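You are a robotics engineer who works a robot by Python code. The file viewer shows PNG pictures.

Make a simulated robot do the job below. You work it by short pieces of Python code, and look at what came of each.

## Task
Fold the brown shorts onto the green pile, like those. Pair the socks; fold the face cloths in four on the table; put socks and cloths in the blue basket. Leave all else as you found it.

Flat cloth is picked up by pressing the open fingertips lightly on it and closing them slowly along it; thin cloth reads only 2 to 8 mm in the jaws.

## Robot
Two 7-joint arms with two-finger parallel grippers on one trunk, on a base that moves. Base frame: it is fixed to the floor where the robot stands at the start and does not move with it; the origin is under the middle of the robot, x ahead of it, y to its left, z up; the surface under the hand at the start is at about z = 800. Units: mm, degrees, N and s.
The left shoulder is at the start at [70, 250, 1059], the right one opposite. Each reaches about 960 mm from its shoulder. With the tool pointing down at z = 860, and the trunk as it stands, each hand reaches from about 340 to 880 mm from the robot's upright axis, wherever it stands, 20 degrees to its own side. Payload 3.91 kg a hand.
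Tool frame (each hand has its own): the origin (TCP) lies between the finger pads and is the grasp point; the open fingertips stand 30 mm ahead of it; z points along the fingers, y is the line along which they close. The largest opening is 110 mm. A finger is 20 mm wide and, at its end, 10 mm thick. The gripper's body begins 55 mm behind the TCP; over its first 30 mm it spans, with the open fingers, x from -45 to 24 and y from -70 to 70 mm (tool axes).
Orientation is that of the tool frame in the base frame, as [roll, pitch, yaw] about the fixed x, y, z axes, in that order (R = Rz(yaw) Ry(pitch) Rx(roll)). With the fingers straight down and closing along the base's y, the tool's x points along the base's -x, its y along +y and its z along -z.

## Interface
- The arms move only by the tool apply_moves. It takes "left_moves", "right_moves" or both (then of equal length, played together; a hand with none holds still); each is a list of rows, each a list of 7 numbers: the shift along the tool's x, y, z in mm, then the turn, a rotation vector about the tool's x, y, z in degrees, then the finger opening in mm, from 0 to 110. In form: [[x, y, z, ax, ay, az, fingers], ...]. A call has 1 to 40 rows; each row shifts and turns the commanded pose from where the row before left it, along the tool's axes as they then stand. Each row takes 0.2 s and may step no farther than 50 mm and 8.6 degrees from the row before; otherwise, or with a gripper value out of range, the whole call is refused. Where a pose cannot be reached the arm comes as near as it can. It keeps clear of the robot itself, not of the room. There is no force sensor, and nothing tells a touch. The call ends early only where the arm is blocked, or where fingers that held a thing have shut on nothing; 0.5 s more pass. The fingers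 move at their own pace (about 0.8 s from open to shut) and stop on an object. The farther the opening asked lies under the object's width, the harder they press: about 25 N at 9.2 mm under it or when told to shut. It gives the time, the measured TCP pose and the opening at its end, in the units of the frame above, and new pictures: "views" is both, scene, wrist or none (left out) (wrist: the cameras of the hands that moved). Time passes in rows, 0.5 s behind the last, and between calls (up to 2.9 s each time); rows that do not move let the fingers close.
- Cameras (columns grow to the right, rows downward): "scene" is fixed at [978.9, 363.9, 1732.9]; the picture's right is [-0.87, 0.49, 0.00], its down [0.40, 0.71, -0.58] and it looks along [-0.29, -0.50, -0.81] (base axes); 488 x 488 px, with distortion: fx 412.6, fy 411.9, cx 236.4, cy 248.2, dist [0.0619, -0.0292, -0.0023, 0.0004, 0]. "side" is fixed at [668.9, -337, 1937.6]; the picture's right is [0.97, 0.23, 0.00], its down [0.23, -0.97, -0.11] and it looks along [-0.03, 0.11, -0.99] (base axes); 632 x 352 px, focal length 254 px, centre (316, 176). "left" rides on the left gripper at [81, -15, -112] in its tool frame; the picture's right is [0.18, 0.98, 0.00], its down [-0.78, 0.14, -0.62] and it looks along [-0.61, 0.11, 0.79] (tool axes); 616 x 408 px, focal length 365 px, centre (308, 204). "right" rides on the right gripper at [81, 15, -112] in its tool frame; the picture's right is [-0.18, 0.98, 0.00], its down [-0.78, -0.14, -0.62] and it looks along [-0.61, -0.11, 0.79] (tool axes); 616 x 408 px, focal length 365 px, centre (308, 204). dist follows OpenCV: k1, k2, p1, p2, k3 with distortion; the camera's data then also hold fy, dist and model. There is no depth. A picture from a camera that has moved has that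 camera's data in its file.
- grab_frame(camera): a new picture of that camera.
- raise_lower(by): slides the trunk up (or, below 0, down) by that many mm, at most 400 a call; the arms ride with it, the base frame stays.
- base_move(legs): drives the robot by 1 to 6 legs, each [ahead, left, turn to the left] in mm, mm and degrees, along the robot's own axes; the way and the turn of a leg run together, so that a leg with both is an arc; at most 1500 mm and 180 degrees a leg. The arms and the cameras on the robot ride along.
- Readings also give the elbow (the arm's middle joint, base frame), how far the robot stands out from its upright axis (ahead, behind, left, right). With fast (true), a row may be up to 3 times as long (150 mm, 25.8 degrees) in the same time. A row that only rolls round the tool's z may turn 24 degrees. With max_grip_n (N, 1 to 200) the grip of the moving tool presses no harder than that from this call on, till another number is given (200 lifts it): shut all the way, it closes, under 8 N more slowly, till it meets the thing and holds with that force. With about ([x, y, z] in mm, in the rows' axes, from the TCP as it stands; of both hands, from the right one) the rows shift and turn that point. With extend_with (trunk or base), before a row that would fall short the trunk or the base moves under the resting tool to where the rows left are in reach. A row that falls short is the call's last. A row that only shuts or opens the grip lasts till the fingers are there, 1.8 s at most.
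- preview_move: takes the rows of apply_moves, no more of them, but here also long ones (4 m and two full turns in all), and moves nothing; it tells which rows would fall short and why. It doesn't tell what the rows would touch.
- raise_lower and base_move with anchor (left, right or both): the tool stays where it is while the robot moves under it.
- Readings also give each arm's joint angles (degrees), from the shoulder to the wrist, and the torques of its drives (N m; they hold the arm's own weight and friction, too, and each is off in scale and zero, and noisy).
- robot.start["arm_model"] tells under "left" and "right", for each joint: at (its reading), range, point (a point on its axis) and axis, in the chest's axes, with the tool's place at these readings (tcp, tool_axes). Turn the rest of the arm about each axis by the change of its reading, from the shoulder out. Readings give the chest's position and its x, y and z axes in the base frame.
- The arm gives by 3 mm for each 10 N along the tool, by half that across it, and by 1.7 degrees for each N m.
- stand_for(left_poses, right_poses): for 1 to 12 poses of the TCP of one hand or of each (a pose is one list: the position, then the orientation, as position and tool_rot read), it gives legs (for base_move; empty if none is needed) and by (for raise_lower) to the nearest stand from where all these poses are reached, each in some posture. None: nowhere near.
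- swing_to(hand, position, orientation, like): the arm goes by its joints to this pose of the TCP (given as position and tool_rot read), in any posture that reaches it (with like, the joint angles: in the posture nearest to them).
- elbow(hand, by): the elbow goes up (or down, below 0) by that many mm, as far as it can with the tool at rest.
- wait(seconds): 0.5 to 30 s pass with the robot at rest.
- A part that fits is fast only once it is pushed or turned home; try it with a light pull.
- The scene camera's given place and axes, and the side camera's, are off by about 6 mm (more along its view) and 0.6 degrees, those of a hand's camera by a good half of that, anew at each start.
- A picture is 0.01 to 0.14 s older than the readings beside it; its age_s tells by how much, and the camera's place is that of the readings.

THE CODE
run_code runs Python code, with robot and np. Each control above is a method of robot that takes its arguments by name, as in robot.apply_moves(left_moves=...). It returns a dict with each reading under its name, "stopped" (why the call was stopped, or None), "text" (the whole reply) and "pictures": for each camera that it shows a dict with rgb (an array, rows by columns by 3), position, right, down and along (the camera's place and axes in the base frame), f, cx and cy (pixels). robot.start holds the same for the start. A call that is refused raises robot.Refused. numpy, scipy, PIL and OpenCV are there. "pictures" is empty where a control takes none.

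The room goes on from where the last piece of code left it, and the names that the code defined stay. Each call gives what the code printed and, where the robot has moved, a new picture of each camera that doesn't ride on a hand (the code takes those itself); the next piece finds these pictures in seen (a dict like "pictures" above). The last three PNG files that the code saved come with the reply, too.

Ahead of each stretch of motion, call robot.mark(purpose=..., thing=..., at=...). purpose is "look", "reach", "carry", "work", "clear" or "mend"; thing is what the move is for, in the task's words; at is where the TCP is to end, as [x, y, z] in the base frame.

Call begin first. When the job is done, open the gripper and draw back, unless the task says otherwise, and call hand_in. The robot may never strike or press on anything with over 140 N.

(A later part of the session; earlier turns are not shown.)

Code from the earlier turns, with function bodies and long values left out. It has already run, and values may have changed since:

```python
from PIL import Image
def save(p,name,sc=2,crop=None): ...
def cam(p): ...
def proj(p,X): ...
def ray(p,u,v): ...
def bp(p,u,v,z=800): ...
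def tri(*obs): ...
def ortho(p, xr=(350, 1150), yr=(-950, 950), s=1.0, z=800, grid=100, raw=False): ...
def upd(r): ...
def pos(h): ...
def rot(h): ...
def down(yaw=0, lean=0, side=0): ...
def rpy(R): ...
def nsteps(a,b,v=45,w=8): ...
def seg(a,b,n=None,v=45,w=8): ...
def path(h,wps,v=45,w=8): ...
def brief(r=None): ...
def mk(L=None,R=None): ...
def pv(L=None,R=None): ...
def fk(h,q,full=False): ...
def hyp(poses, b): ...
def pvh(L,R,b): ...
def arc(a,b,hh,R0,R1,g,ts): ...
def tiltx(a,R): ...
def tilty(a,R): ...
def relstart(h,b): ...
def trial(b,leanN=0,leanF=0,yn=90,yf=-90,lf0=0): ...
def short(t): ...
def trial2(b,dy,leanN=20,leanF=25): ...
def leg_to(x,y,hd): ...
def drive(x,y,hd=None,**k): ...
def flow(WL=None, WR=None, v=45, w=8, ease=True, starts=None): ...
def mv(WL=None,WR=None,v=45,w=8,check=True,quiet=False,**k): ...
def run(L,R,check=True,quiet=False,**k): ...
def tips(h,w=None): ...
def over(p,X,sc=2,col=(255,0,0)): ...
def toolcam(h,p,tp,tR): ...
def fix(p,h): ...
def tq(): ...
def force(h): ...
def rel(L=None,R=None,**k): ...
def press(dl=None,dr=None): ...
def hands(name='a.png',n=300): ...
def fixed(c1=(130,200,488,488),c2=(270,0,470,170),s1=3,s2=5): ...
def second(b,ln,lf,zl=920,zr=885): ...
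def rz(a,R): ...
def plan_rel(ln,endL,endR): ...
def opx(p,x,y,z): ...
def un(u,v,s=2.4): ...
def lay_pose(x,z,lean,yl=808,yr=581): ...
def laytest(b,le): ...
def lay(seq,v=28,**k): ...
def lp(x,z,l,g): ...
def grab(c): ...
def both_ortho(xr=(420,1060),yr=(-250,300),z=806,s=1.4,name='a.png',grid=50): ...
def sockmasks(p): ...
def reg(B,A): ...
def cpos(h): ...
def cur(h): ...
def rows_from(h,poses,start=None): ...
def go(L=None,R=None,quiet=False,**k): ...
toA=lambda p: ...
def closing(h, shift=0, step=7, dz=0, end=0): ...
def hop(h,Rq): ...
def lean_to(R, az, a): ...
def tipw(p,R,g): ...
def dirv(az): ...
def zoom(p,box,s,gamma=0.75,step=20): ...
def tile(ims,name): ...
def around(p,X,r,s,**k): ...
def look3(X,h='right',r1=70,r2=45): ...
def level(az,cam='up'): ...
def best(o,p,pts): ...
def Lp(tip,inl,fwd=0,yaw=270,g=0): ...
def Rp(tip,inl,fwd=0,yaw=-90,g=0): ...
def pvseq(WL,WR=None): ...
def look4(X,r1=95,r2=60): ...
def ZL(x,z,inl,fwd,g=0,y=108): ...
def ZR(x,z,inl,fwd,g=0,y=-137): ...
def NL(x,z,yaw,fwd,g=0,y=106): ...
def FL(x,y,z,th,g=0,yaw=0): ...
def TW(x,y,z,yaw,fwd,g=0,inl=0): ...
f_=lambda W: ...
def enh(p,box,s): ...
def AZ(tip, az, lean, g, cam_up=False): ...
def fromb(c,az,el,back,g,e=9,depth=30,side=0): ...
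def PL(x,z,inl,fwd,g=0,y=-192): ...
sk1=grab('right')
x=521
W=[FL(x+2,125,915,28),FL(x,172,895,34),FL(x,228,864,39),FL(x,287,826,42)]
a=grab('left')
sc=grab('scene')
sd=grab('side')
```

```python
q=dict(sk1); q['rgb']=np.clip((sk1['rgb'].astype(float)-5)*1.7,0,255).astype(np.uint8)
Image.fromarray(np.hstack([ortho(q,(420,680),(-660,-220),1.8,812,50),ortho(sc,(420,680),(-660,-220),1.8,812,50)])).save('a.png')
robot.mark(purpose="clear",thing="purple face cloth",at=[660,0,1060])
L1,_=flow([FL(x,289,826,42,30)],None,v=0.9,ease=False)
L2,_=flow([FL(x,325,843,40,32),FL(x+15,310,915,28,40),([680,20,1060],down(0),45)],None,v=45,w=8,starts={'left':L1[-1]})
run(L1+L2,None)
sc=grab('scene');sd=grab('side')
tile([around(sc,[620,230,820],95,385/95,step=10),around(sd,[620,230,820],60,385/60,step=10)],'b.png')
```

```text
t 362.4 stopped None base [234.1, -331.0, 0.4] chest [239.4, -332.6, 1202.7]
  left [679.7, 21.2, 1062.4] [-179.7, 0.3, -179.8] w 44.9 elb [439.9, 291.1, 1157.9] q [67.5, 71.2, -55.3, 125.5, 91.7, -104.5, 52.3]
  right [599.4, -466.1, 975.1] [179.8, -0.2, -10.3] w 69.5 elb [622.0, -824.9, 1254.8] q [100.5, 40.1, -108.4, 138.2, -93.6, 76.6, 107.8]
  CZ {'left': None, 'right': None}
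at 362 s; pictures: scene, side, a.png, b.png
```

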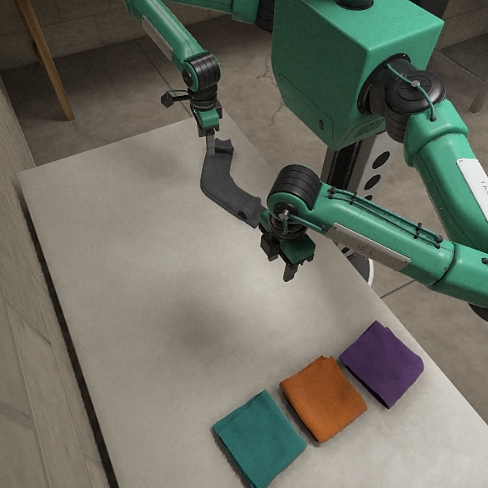

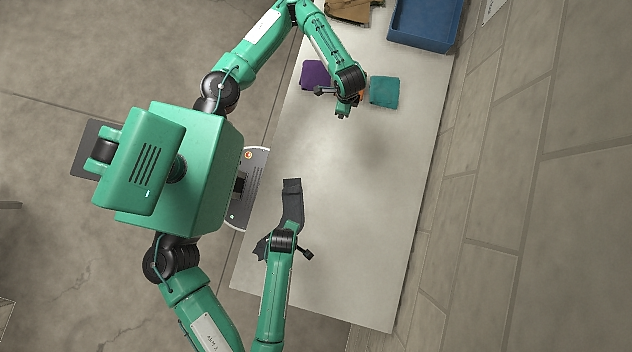

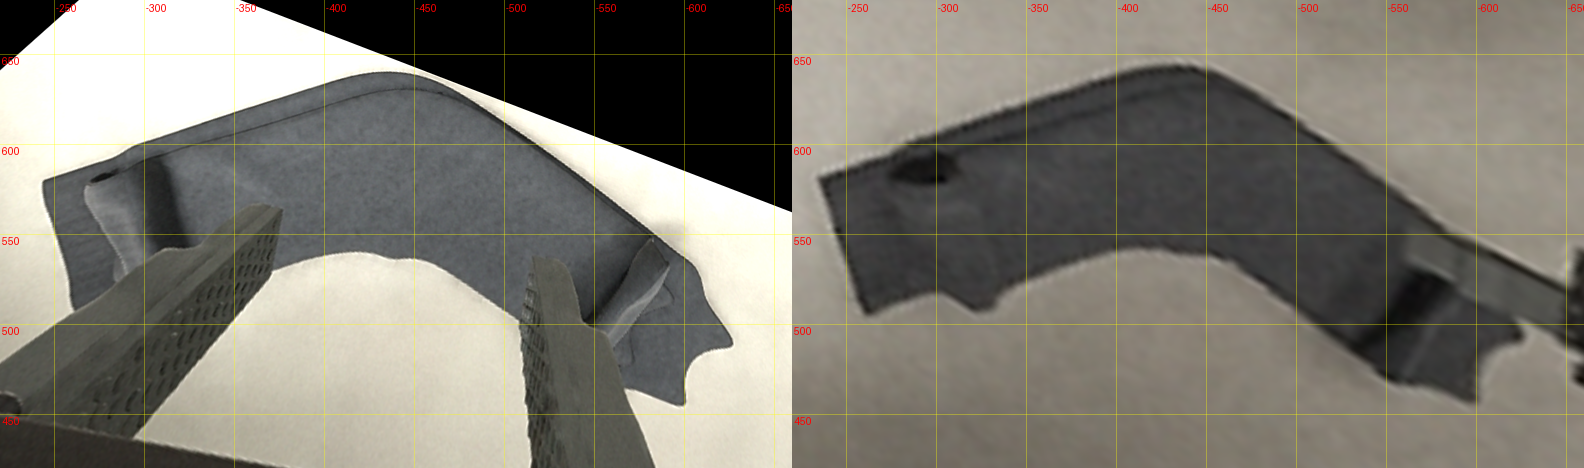

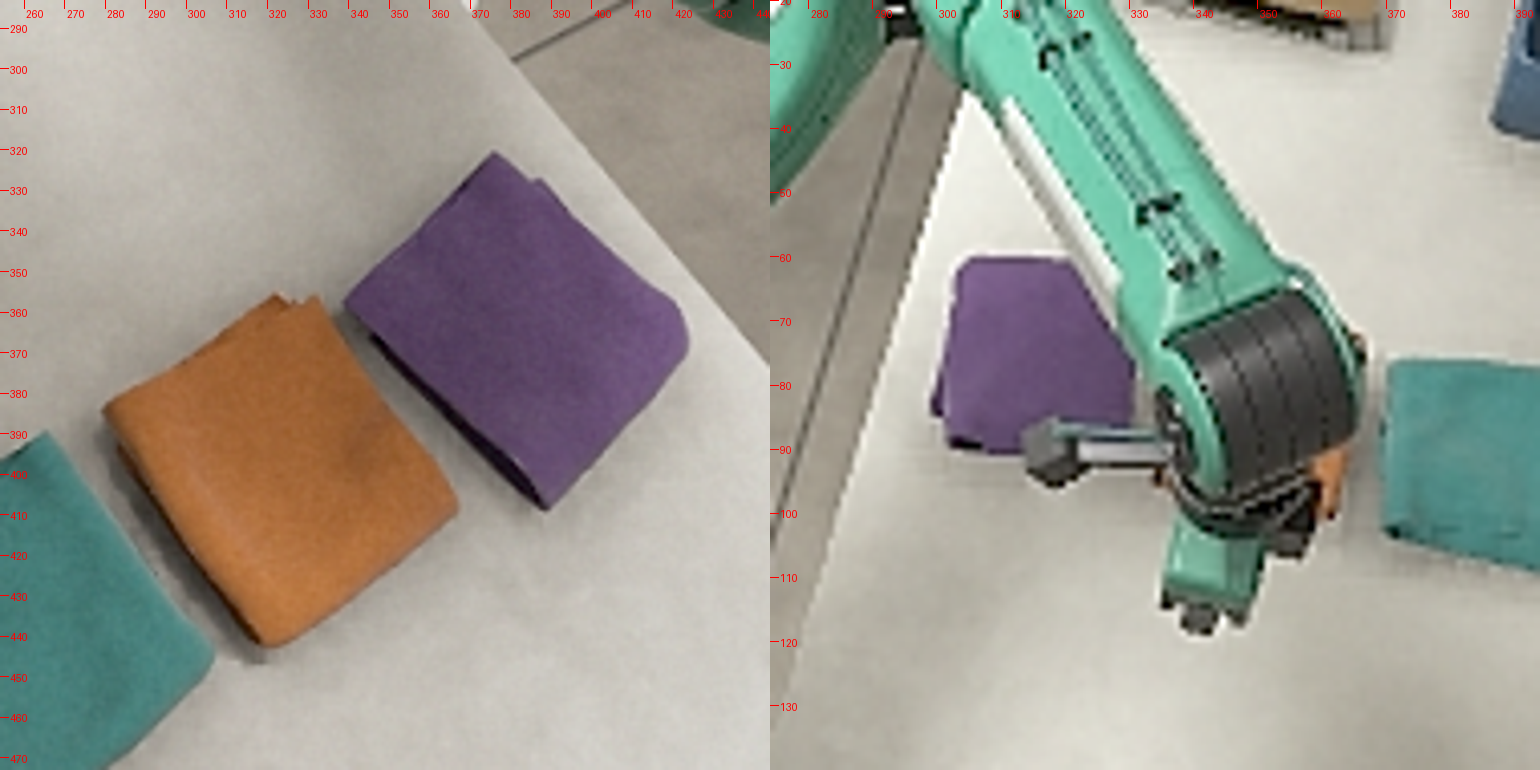

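```python
robot.mark(purpose="reach",thing="socks",at=[586,-435,835])
mv(None,[([586,-436,870],down(-190),70),([586,-435,832.5],down(-190),70)],v=35)
run(None,closing('right',step=9))
b=grab('right');sc=grab('scene');sd=grab('side')
enh(b,(0,0,616,300),2).save('a.png'); tile([around(sc,[570,-430,820],60,385/60,step=10),around(sd,[570,-430,820],50,385/50,step=10)],'b.png')
```

```text
t 364.1 stopped None base [234.1, -331.0, 0.4] chest [238.9, -332.6, 1203.9]
  left [679.6, 21.4, 1062.4] [-179.7, 0.3, -179.8] w 44.9 elb [439.1, 291.1, 1158.9] q [67.3, 71.3, -55.3, 125.6, 91.6, -104.3, 52.2]
  right [585.6, -435.4, 834.1] [179.9, 0.1, -9.9] w 69.5 elb [656.9, -771.9, 1160.9] q [84.6, 31.0, -118.9, 130.3, -115.3, 69.8, 115.3]
  CZ {'left': None, 'right': np.float64(832.4999999999999)}
t 367.1 stopped None base [234.1, -331.0, 0.4] chest [239.1, -332.4, 1203.8]
  left [679.8, 20.9, 1062.0] [-179.7, 0.3, -179.8] w 44.9 elb [440.1, 291.1, 1159.2] q [67.4, 71.2, -55.3, 125.6, 91.6, -104.3, 52.3]
  right [585.8, -435.1, 834.1] [180.0, 0.1, -9.9] w 8.1 elb [657.1, -773.1, 1160.8] q [84.5, 31.1, -118.7, 130.4, -115.4, 69.8, 115.4]
  CZ {'left': None, 'right': np.float64(832.499685840894)}
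at 367 s; pictures: scene, side, a.png, b.png
```

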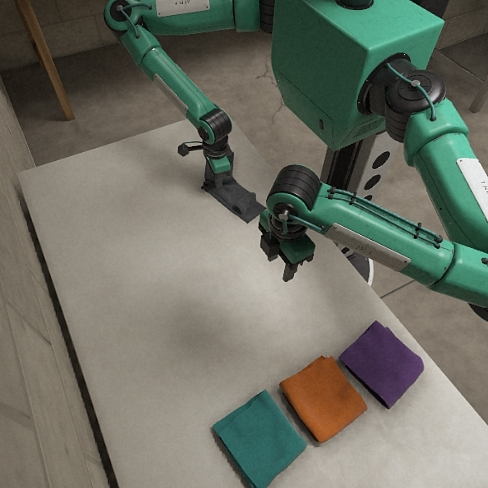

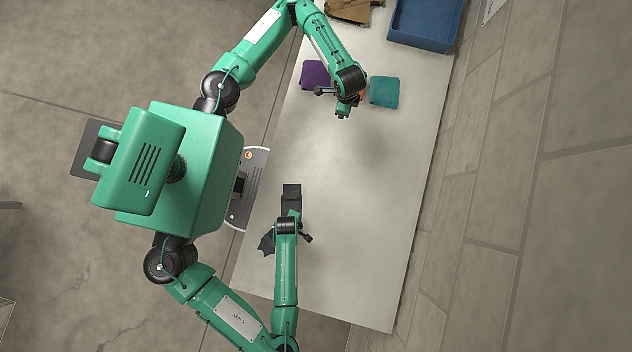

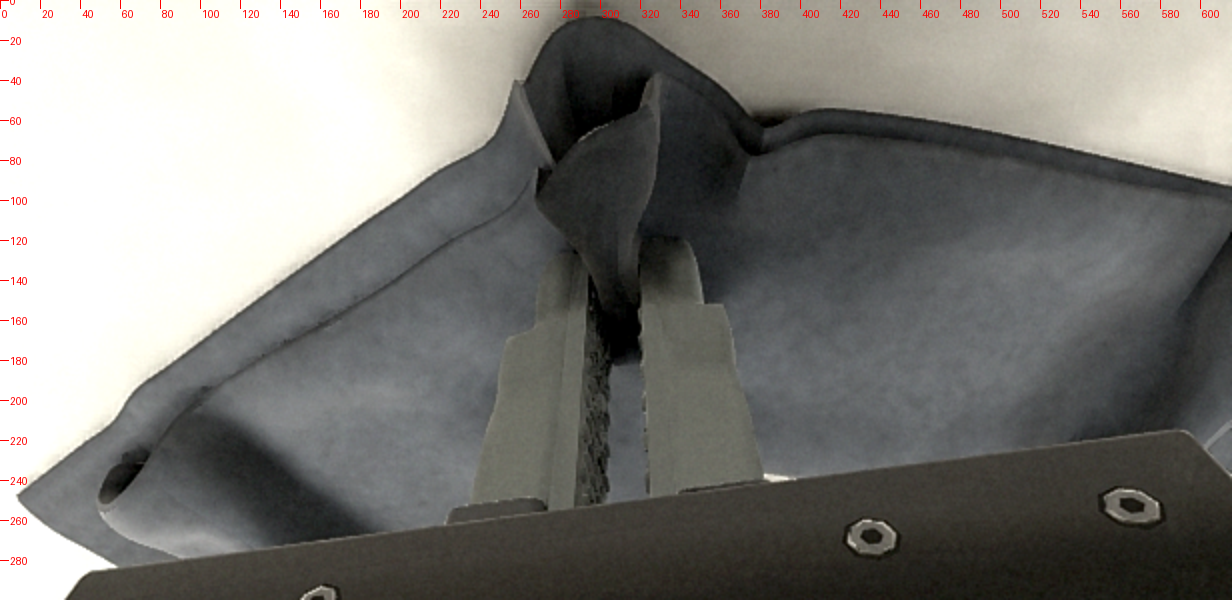

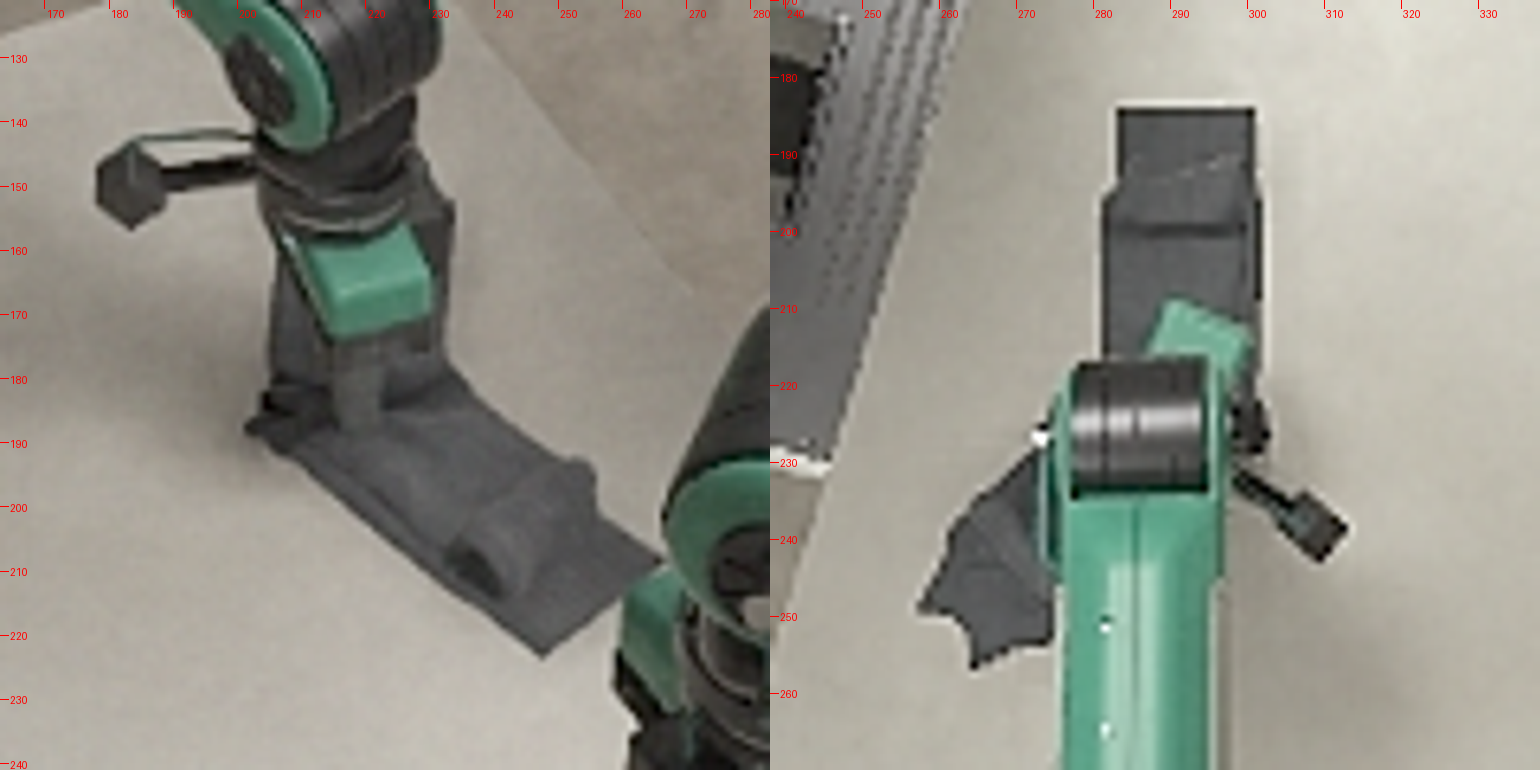

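```python
robot.mark(purpose="carry",thing="socks",at=[880,575,860])
mv(None,[TW(584,-435,900,-188,0),TW(640,-432,1030,-165,0),TW(860,-400,1105,-95,10)],v=42)
b=grab('right');sc=grab('scene');sd=grab('side')
enh(b,(0,0,616,300),2).save('a.png'); tile([around(sc,[860,-400,1020],70,385/70,step=10),around(sd,[860,-400,1020],50,385/50,step=10)],'b.png')
```

```text
t 371.6 stopped None base [234.1, -331.0, 0.4] chest [240.2, -332.6, 1202.7]
  left [680.0, 20.8, 1062.0] [-179.7, 0.3, -179.8] w 44.9 elb [440.0, 291.0, 1158.0] q [67.4, 71.3, -55.2, 125.7, 91.7, -104.4, 52.4]
  right [854.6, -401.3, 1134.2] [170.2, -0.6, 85.1] w 7.5 elb [662.1, -738.1, 1305.8] q [106.4, 25.8, -94.2, 94.0, -84.4, 88.4, -17.0]
  CZ {'left': None, 'right': None}
at 372 s; pictures: scene, side, a.png, b.png
```

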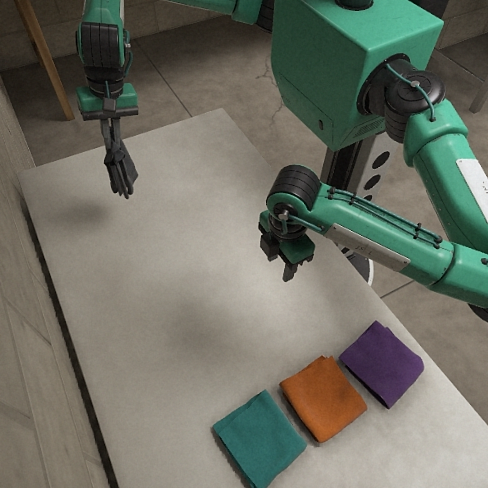

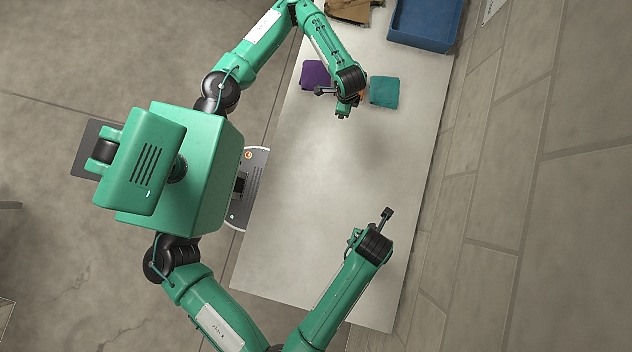

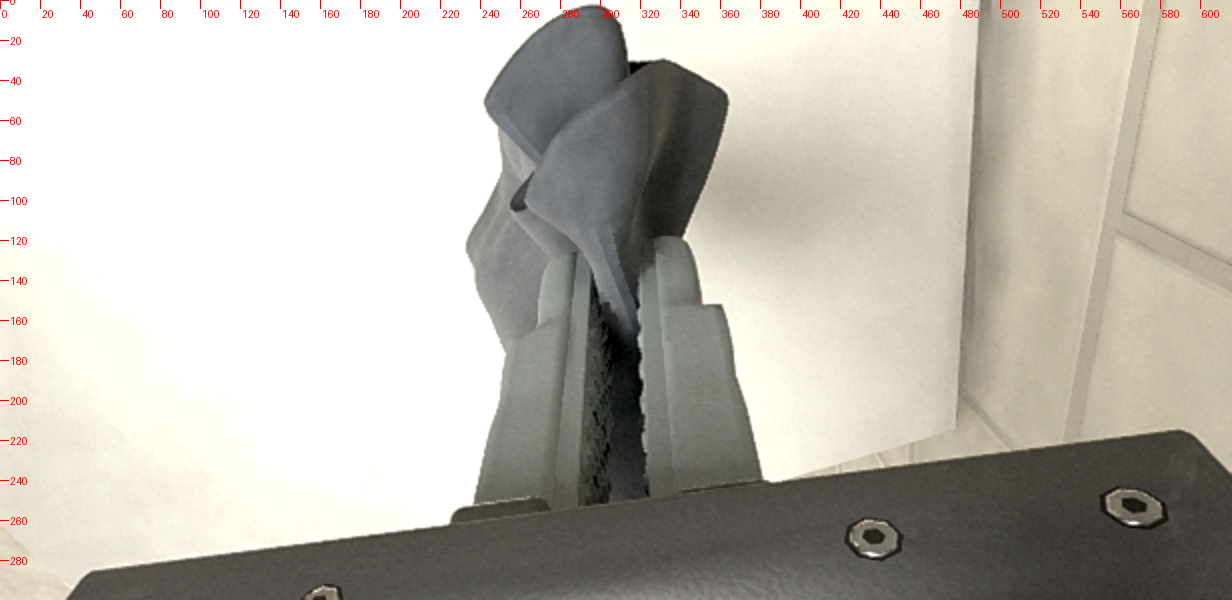

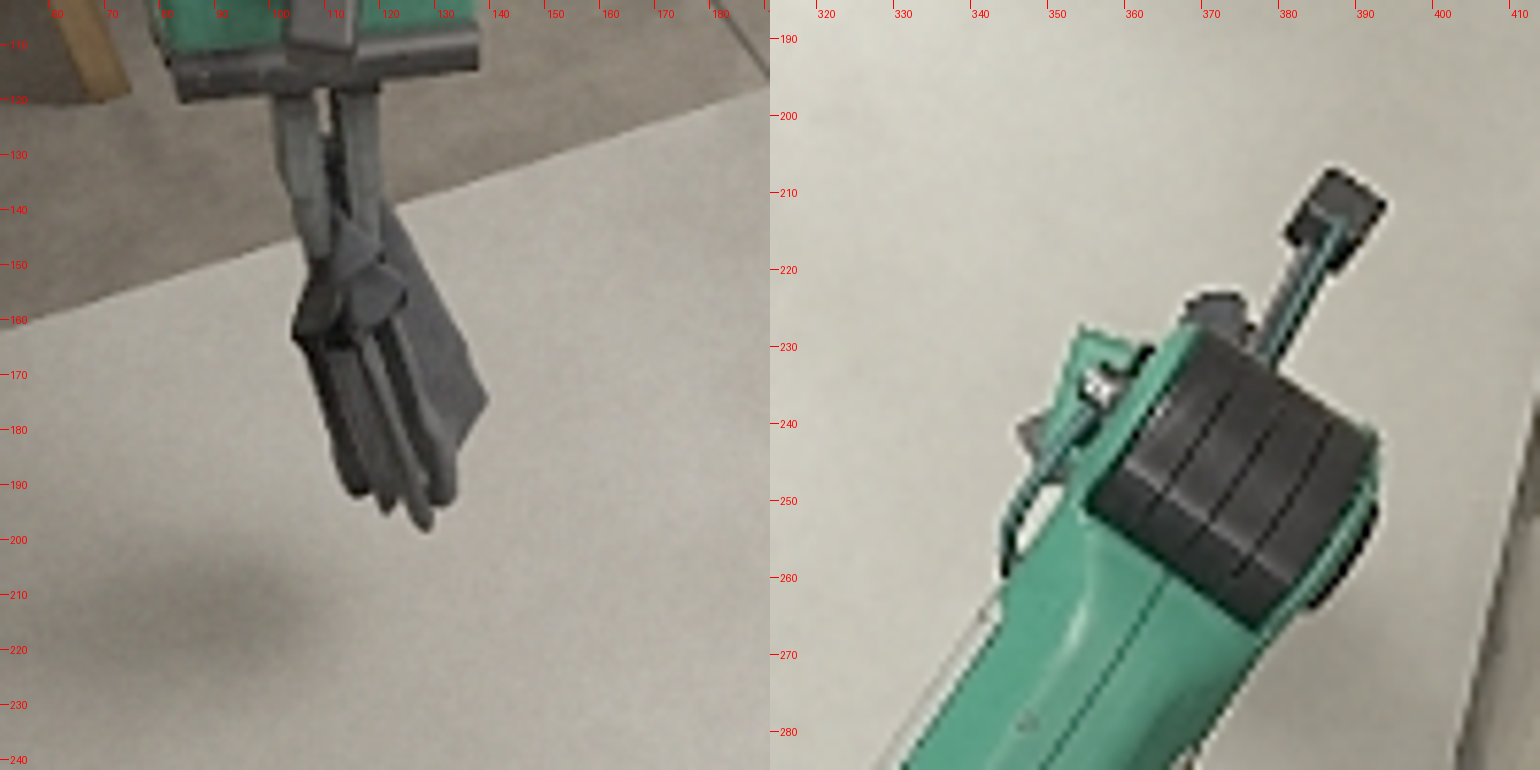

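```python
drive(234,555,0)
a=grab('left');b=grab('right');sc=grab('scene');sd=grab('side')
save(a,'a.png',2); save(b,'b.png',2)
```

```text
t 377.6 stopped None base [238.6, 571.6, -0.2] chest [243.6, 569.5, 1202.8]
  left [686.8, 918.0, 1062.3] [-179.7, 0.3, 179.6] w 44.9 elb [449.9, 1191.0, 1158.0] q [67.5, 71.2, -55.2, 125.7, 91.8, -104.4, 52.4]
  right [857.3, 494.2, 1134.6] [170.2, -0.7, 84.6] w 7.5 elb [661.1, 160.0, 1306.1] q [106.4, 25.9, -94.2, 94.0, -84.4, 88.4, -17.0]
at 378 s; pictures: scene, side, a.png, b.png
```

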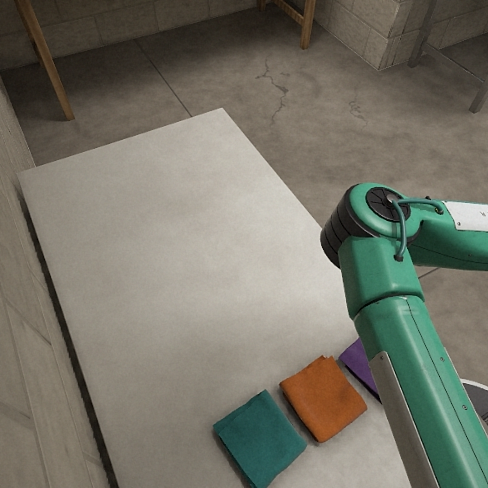

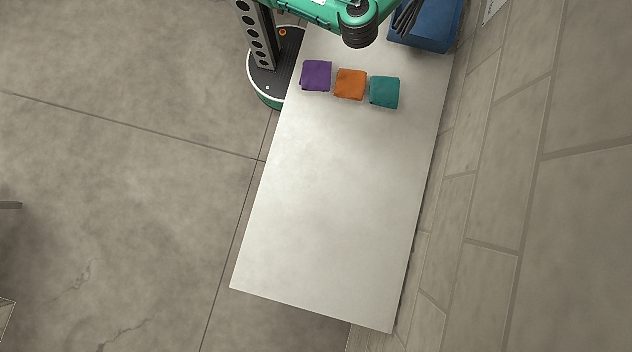

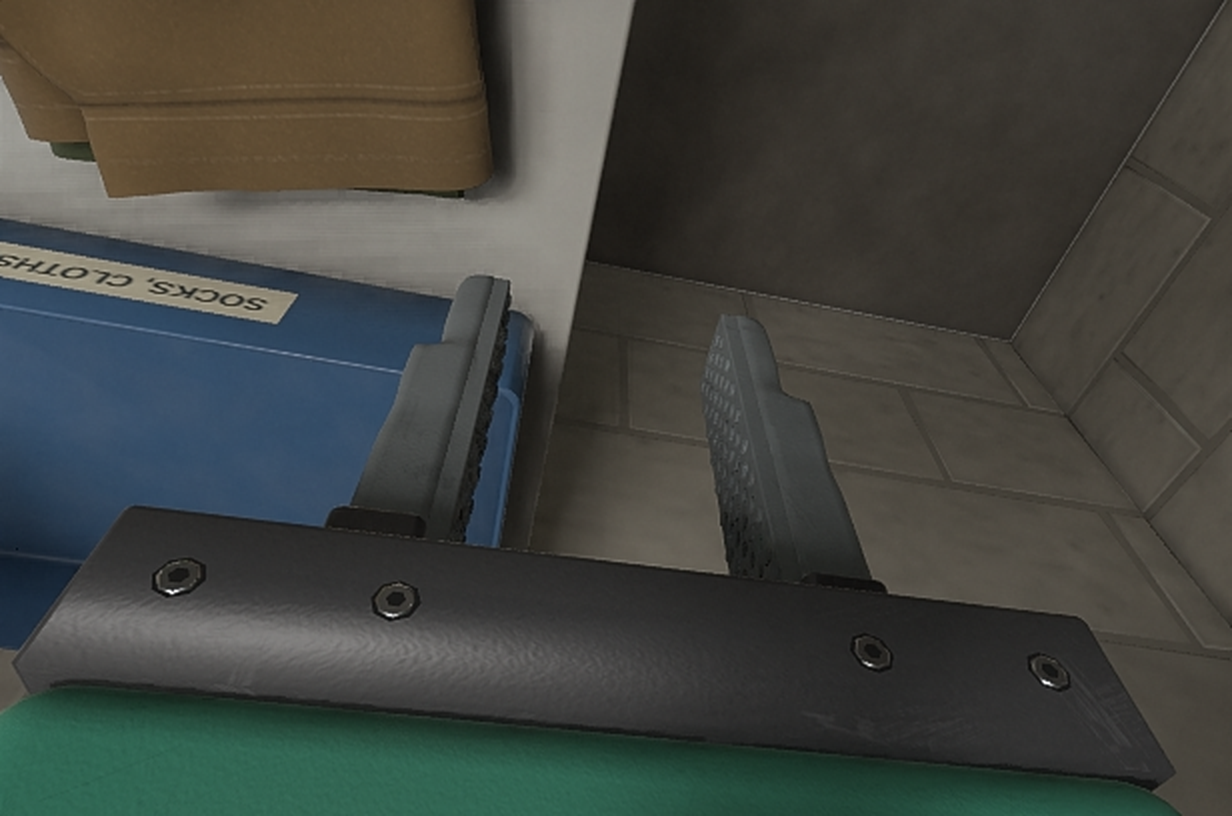

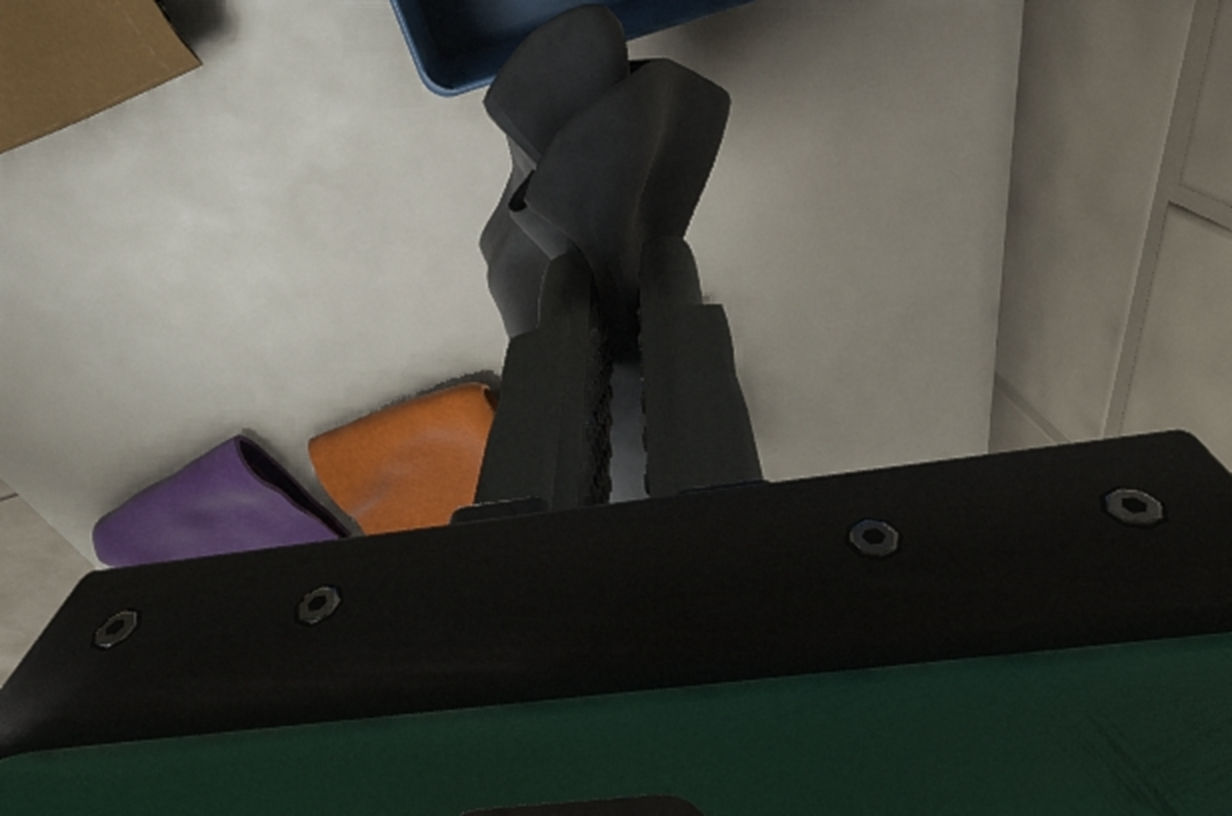

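```python
print('R near-right rim corner',bp(b,217,46,882),'edge',bp(b,195,0,882),bp(b,375,0,882))
print('L near rim',bp(a,0,152,882),bp(a,200,187,882),'corner',bp(a,259,197,882),'left rim',bp(a,251,272,882))
print('L base',bp(a,0,109,805),bp(a,225,151,805),bp(a,267,165,805))
print('L far floor',bp(a,0,275,808),bp(a,40,281,808),'far rim',bp(a,3,324,882))
o=Image.fromarray(np.hstack([ortho(sd,(760,1140),(440,760),2,882,50),ortho(a,(760,1140),(600,950),2,882,50)])); o.save('a.png')
enh(sd,(370,0,470,70),9).save('b.png')
```

```text
R near-right rim corner [815.63195099 502.31465827 882.        ] edge [813.63672501 541.27022489 882.        ] [964.46672015 493.74646798 882.        ]
L near rim [813.51639315 653.89729929 882.        ] [820.72741444 833.4792851  882.        ] corner [822.6402352  891.11814724 882.        ] left rim [934.8278108  891.86827738 882.        ]
L base [814.1011989  605.23106522 805.        ] [823.11238354 843.37136724 805.        ] [833.30701934 892.72592251 805.        ]
L far floor [1095.97079091  517.30268567  808.        ] [1099.58432755  573.21671666  808.        ] far rim [1102.47988316  565.65890267  882.        ]
at 378 s; pictures: a.png, b.png
```

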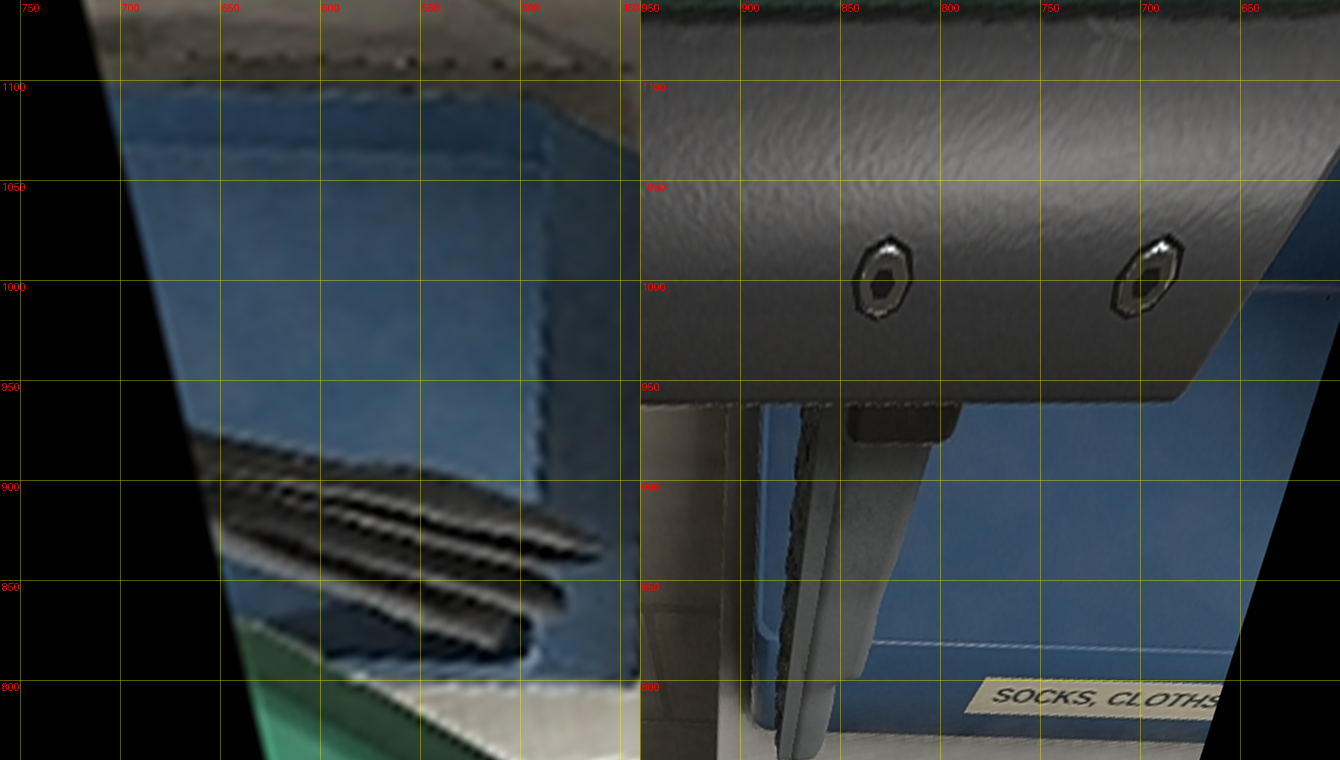

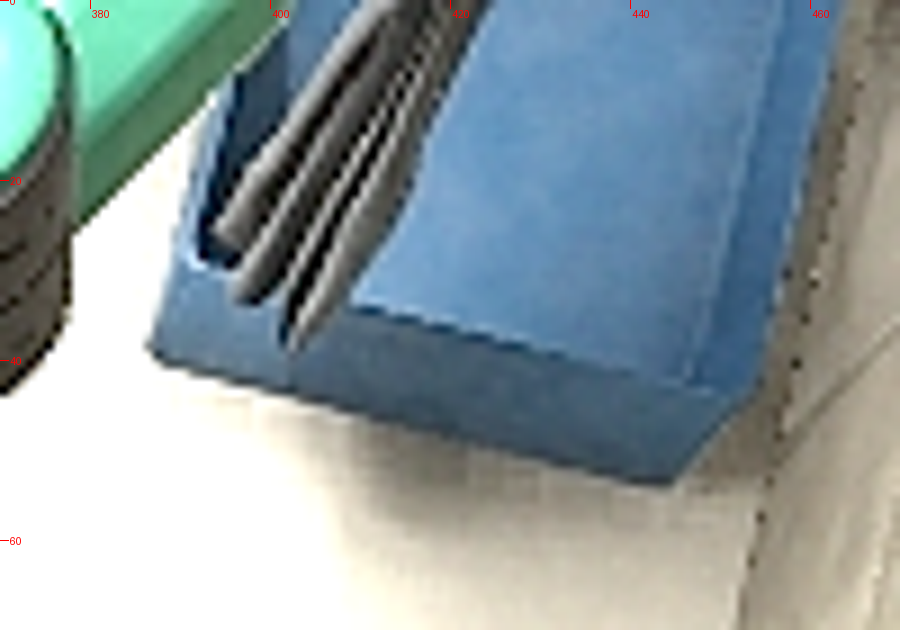

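```python
WR=[TW(985,585,1085,-80,14),TW(1035,590,1000,-72,16),TW(975,584,925,-70,16)]
print(pvseq(None,WR+[TW(885,575,830,-70,12)]))
robot.mark(purpose="carry",thing="socks",at=[879,575,859])
mv(None,WR[:2],v=32)
b=grab('right');sd=grab('side');a=grab('left')
enh(b,(0,0,616,300),2).save('a.png'); enh(sd,(370,0,470,70),9).save('b.png')
```

```text
every row is in reach
t 380.9 stopped None base [238.6, 571.6, -0.2] chest [244.1, 571.0, 1203.0]
  left [686.5, 919.7, 1062.0] [-179.7, 0.3, 179.6] w 44.9 elb [449.1, 1190.9, 1158.9] q [67.5, 71.3, -55.2, 125.8, 91.8, -104.5, 52.5]
  right [1026.6, 590.8, 1028.3] [164.7, 4.8, 107.3] w 7.3 elb [707.0, 327.0, 1231.8] q [94.5, 1.4, -97.9, 50.2, -93.8, 76.0, -58.1]
  CZ {'left': None, 'right': None}
at 381 s; pictures: scene, side, a.png, b.png
```

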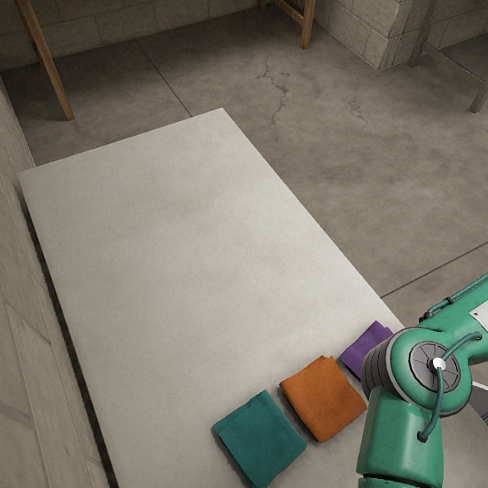

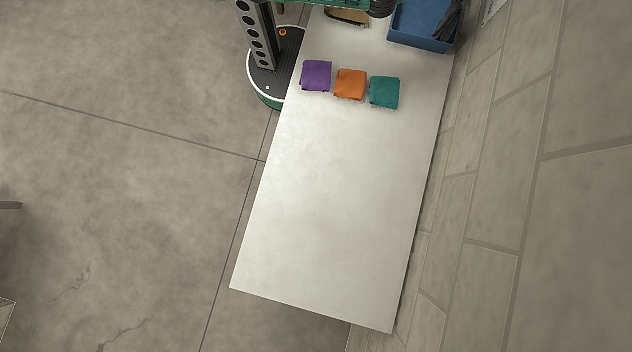

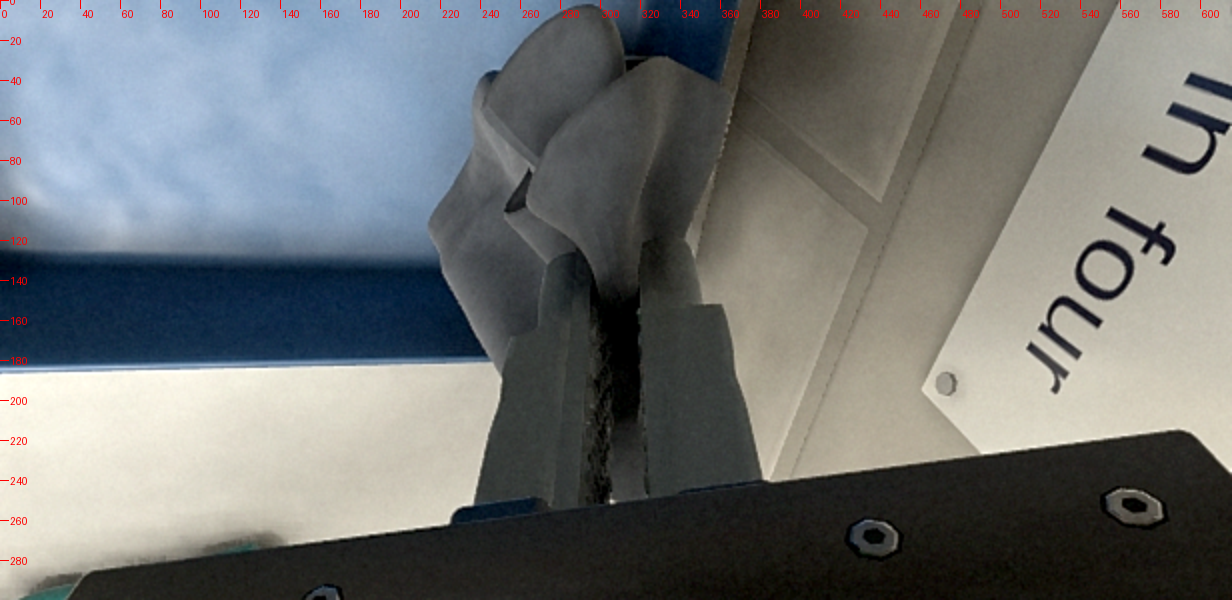

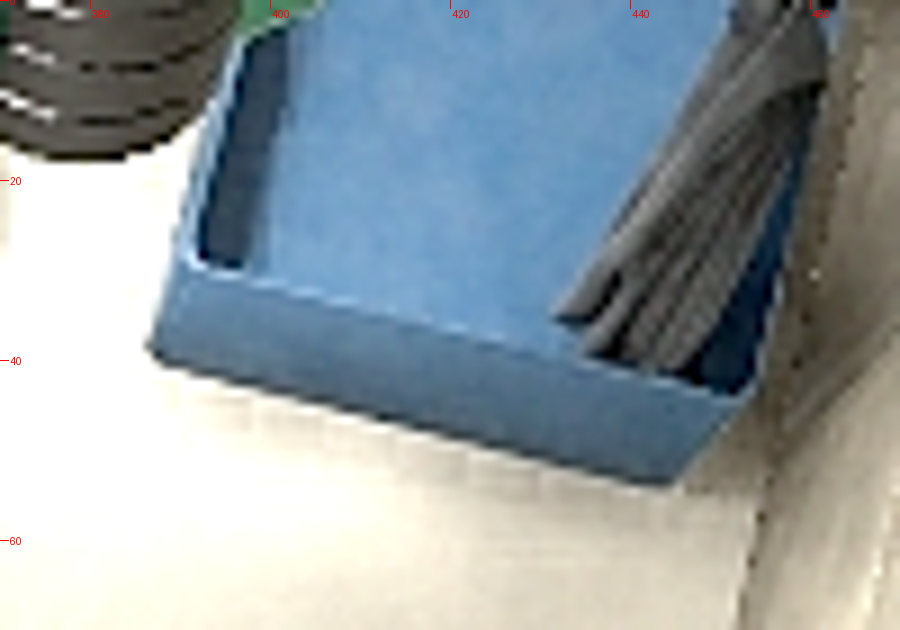

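```python
mv(None,[TW(1010,587,960,-71,16),TW(950,581,895,-70,15),TW(888,575,831,-70,12)],v=28)
b=grab('right');sd=grab('side');a=grab('left')
enh(b,(0,0,616,300),2).save('a.png'); enh(sd,(370,0,470,70),9).save('b.png')
```

```text
t 386.9 stopped None base [238.5, 571.6, -0.2] chest [243.8, 570.5, 1203.7]
  left [686.6, 919.5, 1062.0] [-179.7, 0.3, 179.7] w 44.9 elb [449.1, 1191.1, 1158.0] q [67.1, 71.2, -54.9, 125.7, 91.6, -104.5, 52.4]
  right [882.1, 575.2, 861.3] [168.6, 4.3, 109.5] w 7.3 elb [701.0, 251.1, 1168.1] q [85.6, 12.2, -107.2, 81.8, -104.4, 67.7, -35.2]
  CZ {'left': None, 'right': None}
at 387 s; pictures: scene, side, a.png, b.png
```

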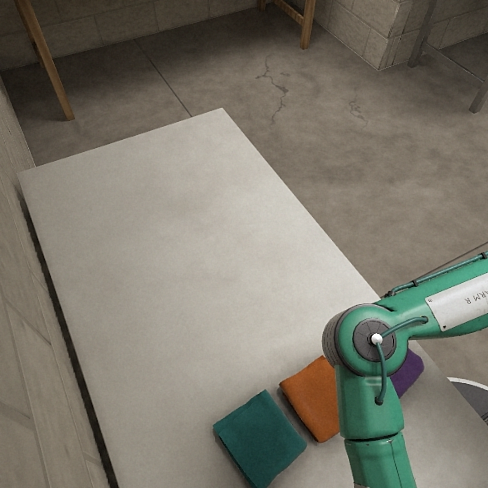

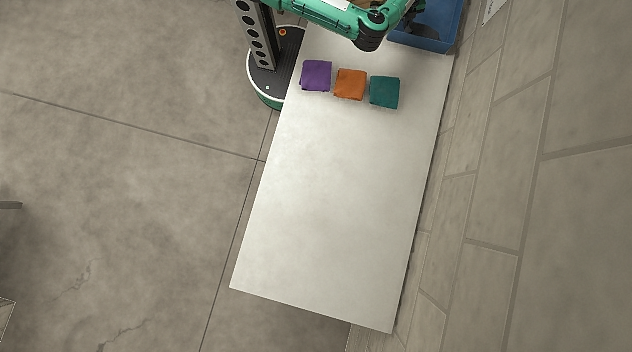

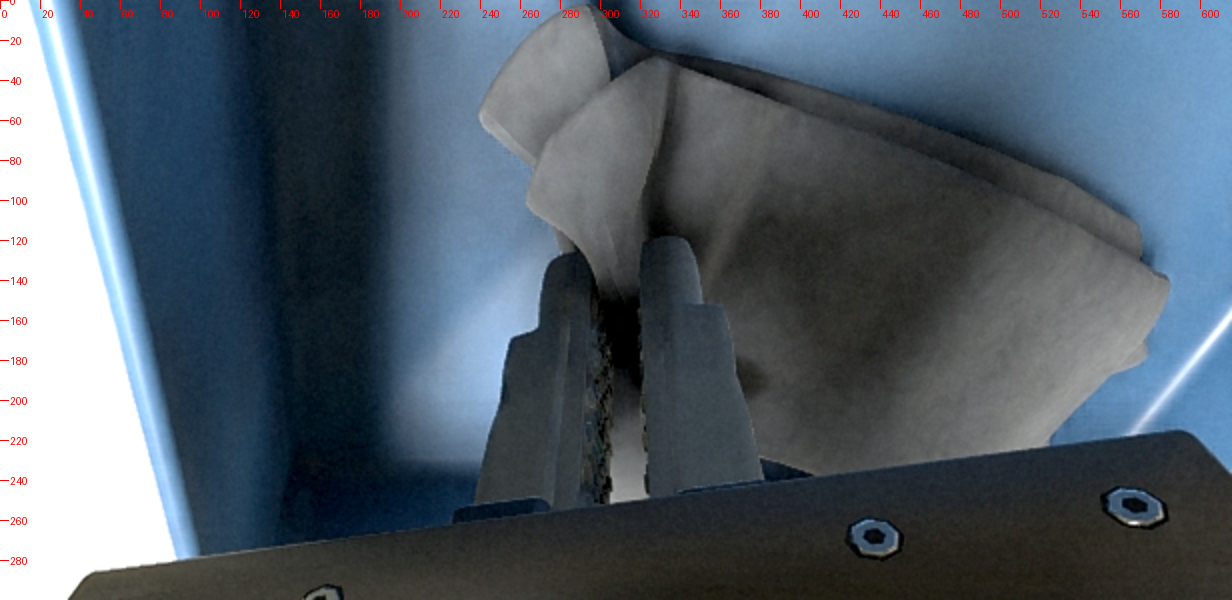

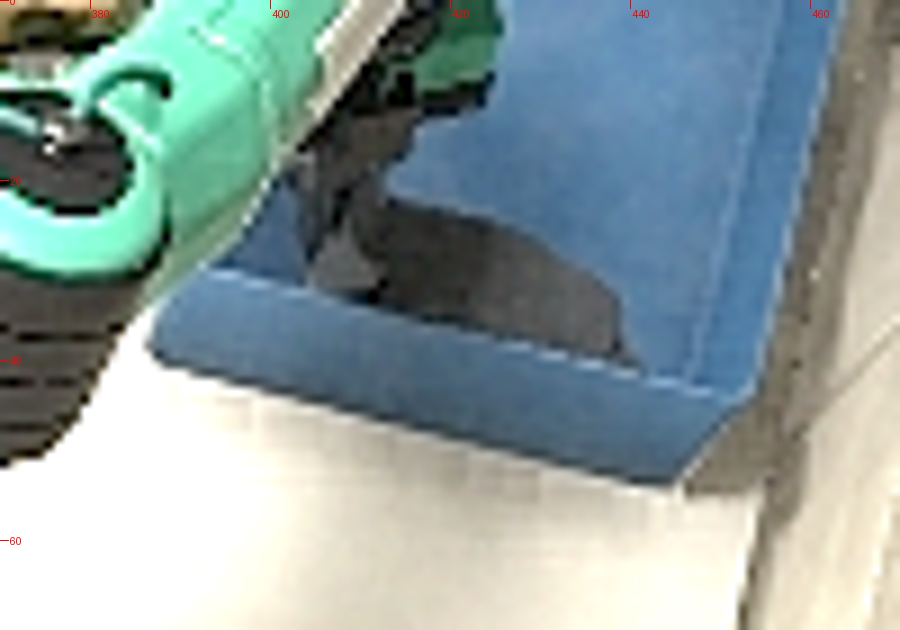

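```python
robot.mark(purpose="clear",thing="socks",at=[540,-110,1060])
_,R1=flow(None,[TW(876,572,832,-70,12,44)],v=3.2,ease=False)
_,R2=flow(None,[TW(868,570,880,-70,10,50),TW(880,545,1000,-72,0,50)],v=40,starts={'right':R1[-1]})
print(len(R1),len(R2))
run(None,R1+R2)
b=grab('right');sd=grab('side')
enh(b,(0,0,616,300),2).save('a.png'); enh(sd,(370,0,470,70),9).save('b.png')
```

```text
4 6
t 389.9 stopped None base [238.6, 571.6, -0.2] chest [243.9, 570.4, 1203.7]
  left [686.6, 919.5, 1062.0] [-179.7, 0.3, 179.6] w 44.9 elb [449.1, 1191.1, 1158.0] q [67.0, 71.2, -54.9, 125.8, 91.6, -104.4, 52.4]
  right [880.8, 545.0, 1029.4] [-179.8, -0.1, 107.9] w 50.4 elb [694.2, 222.0, 1244.7] q [96.4, 16.5, -96.8, 80.9, -83.1, 86.1, -44.4]
  CZ {'left': None, 'right': None}
at 390 s; pictures: scene, side, a.png, b.png
```

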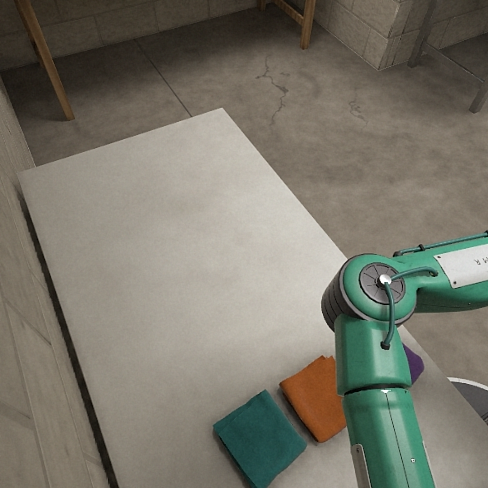

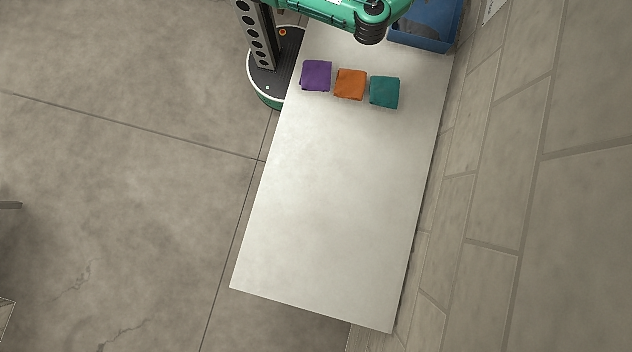

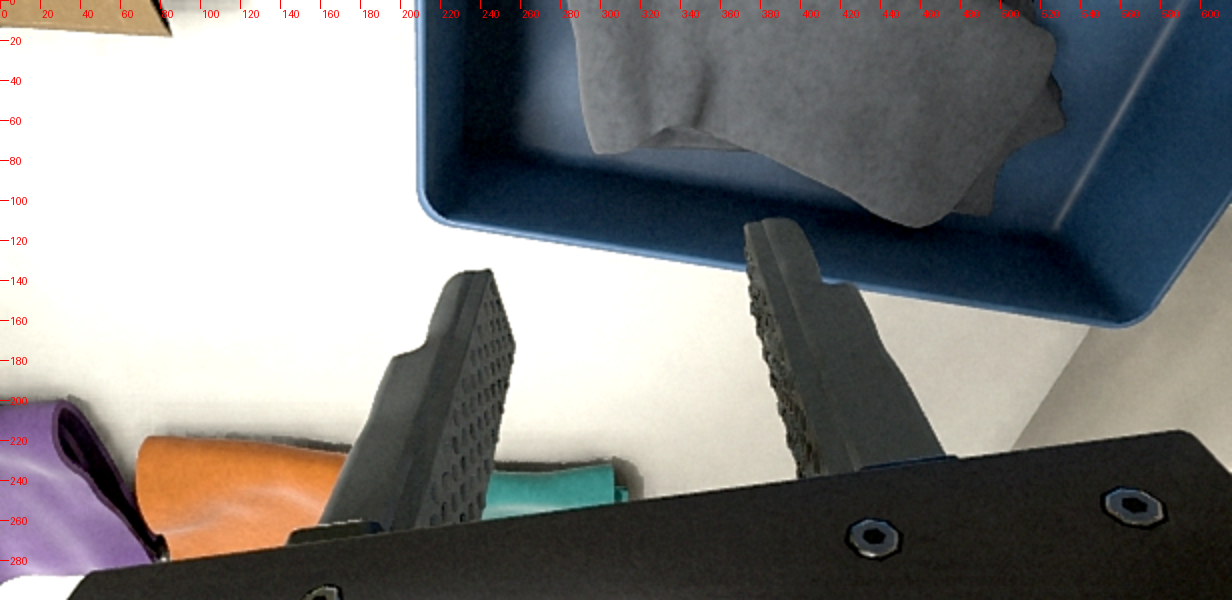

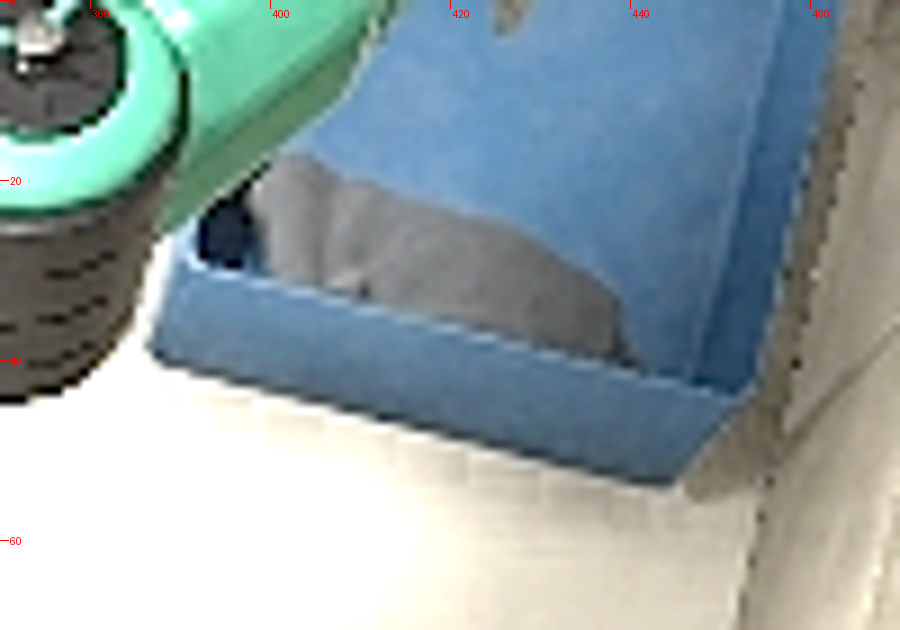

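```python
robot.mark(purpose="reach",thing="teal face cloth",at=[850,283,925])
WL=[([655,690,1085],down(0),55),([800,400,1010],down(0),60),FL(850,283,895,8,60)]
WR=[([720,170,1070],down(-72),50),([590,-30,1060],down(-70),50),([550,-100,1060],down(-70),50)]
L,R=flow(WL,WR,v=48,w=8)
k=int(np.argmin([abs(l[0][1]-690) for l in L]))+1
print(len(L),k); pv(L,R)
run(L[:k],R[:k])
sh1=grab('left'); save(sh1,'a.png',2)
run(L[k:],R[k:])
a=grab('left'); sc=grab('scene'); sd=grab('side'); save(a,'b.png',2)
Image.fromarray(np.hstack([ortho(a,(740,960),(120,360),3,820,20),ortho(sd,(740,960),(120,360),3,820,20)])).save('c.png')
```

```text
20 9
left hand would fall short: row 20 (row 20: joint 2 at its end (1 is at the shoulder); short by 10.0 mm and 0.0 degrees; no clear posture reaches the last pose from here; it does with the base 100.0 mm ahead and 0.0 to the left; it does with the tool turned by [-15.0, 0.0, 0.0] degrees about the base axes; with extend_with the robot looks for a place from which the rows are in reach)
t 393.4 stopped None base [238.6, 571.6, -0.2] chest [243.3, 567.9, 1206.5]
  left [655.6, 692.8, 1084.9] [179.7, -0.2, 179.8] w 55.6 elb [633.9, 1055.0, 1199.9] q [87.8, 39.2, -75.1, 128.6, 97.2, -101.8, 90.0]
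  right [722.6, 172.3, 1070.0] [-179.8, -0.1, 107.9] w 50.4 elb [432.9, -61.0, 1235.3] q [103.6, 73.9, -96.8, 116.5, -83.8, 93.9, -65.5]
  CZ {'left': None, 'right': None}
NOT MOVED: left hand would fall short: row 11 (row 11: joint 2 at its end (1 is at the shoulder); short by 5.0 mm and 0.0 degrees; the last pose is in reach with the trunk moved by -100.0 mm; with extend_with the robot looks for a place from which the rows are in reach)
Traceback (most recent call last):
  File "code149", line 10, in <module>
    run(L[k:],R[k:])
    ~~~^^^^^^^^^^^^^
  File "code12", line 48, in run
    if 'every row' not in t: print('NOT MOVED:',t); raise RuntimeError('preview')
                                                    ^^^^^^^^^^^^^^^^^^^^^^^^^^^^^
RuntimeError: preview
at 393 s; pictures: scene, side, a.png
```

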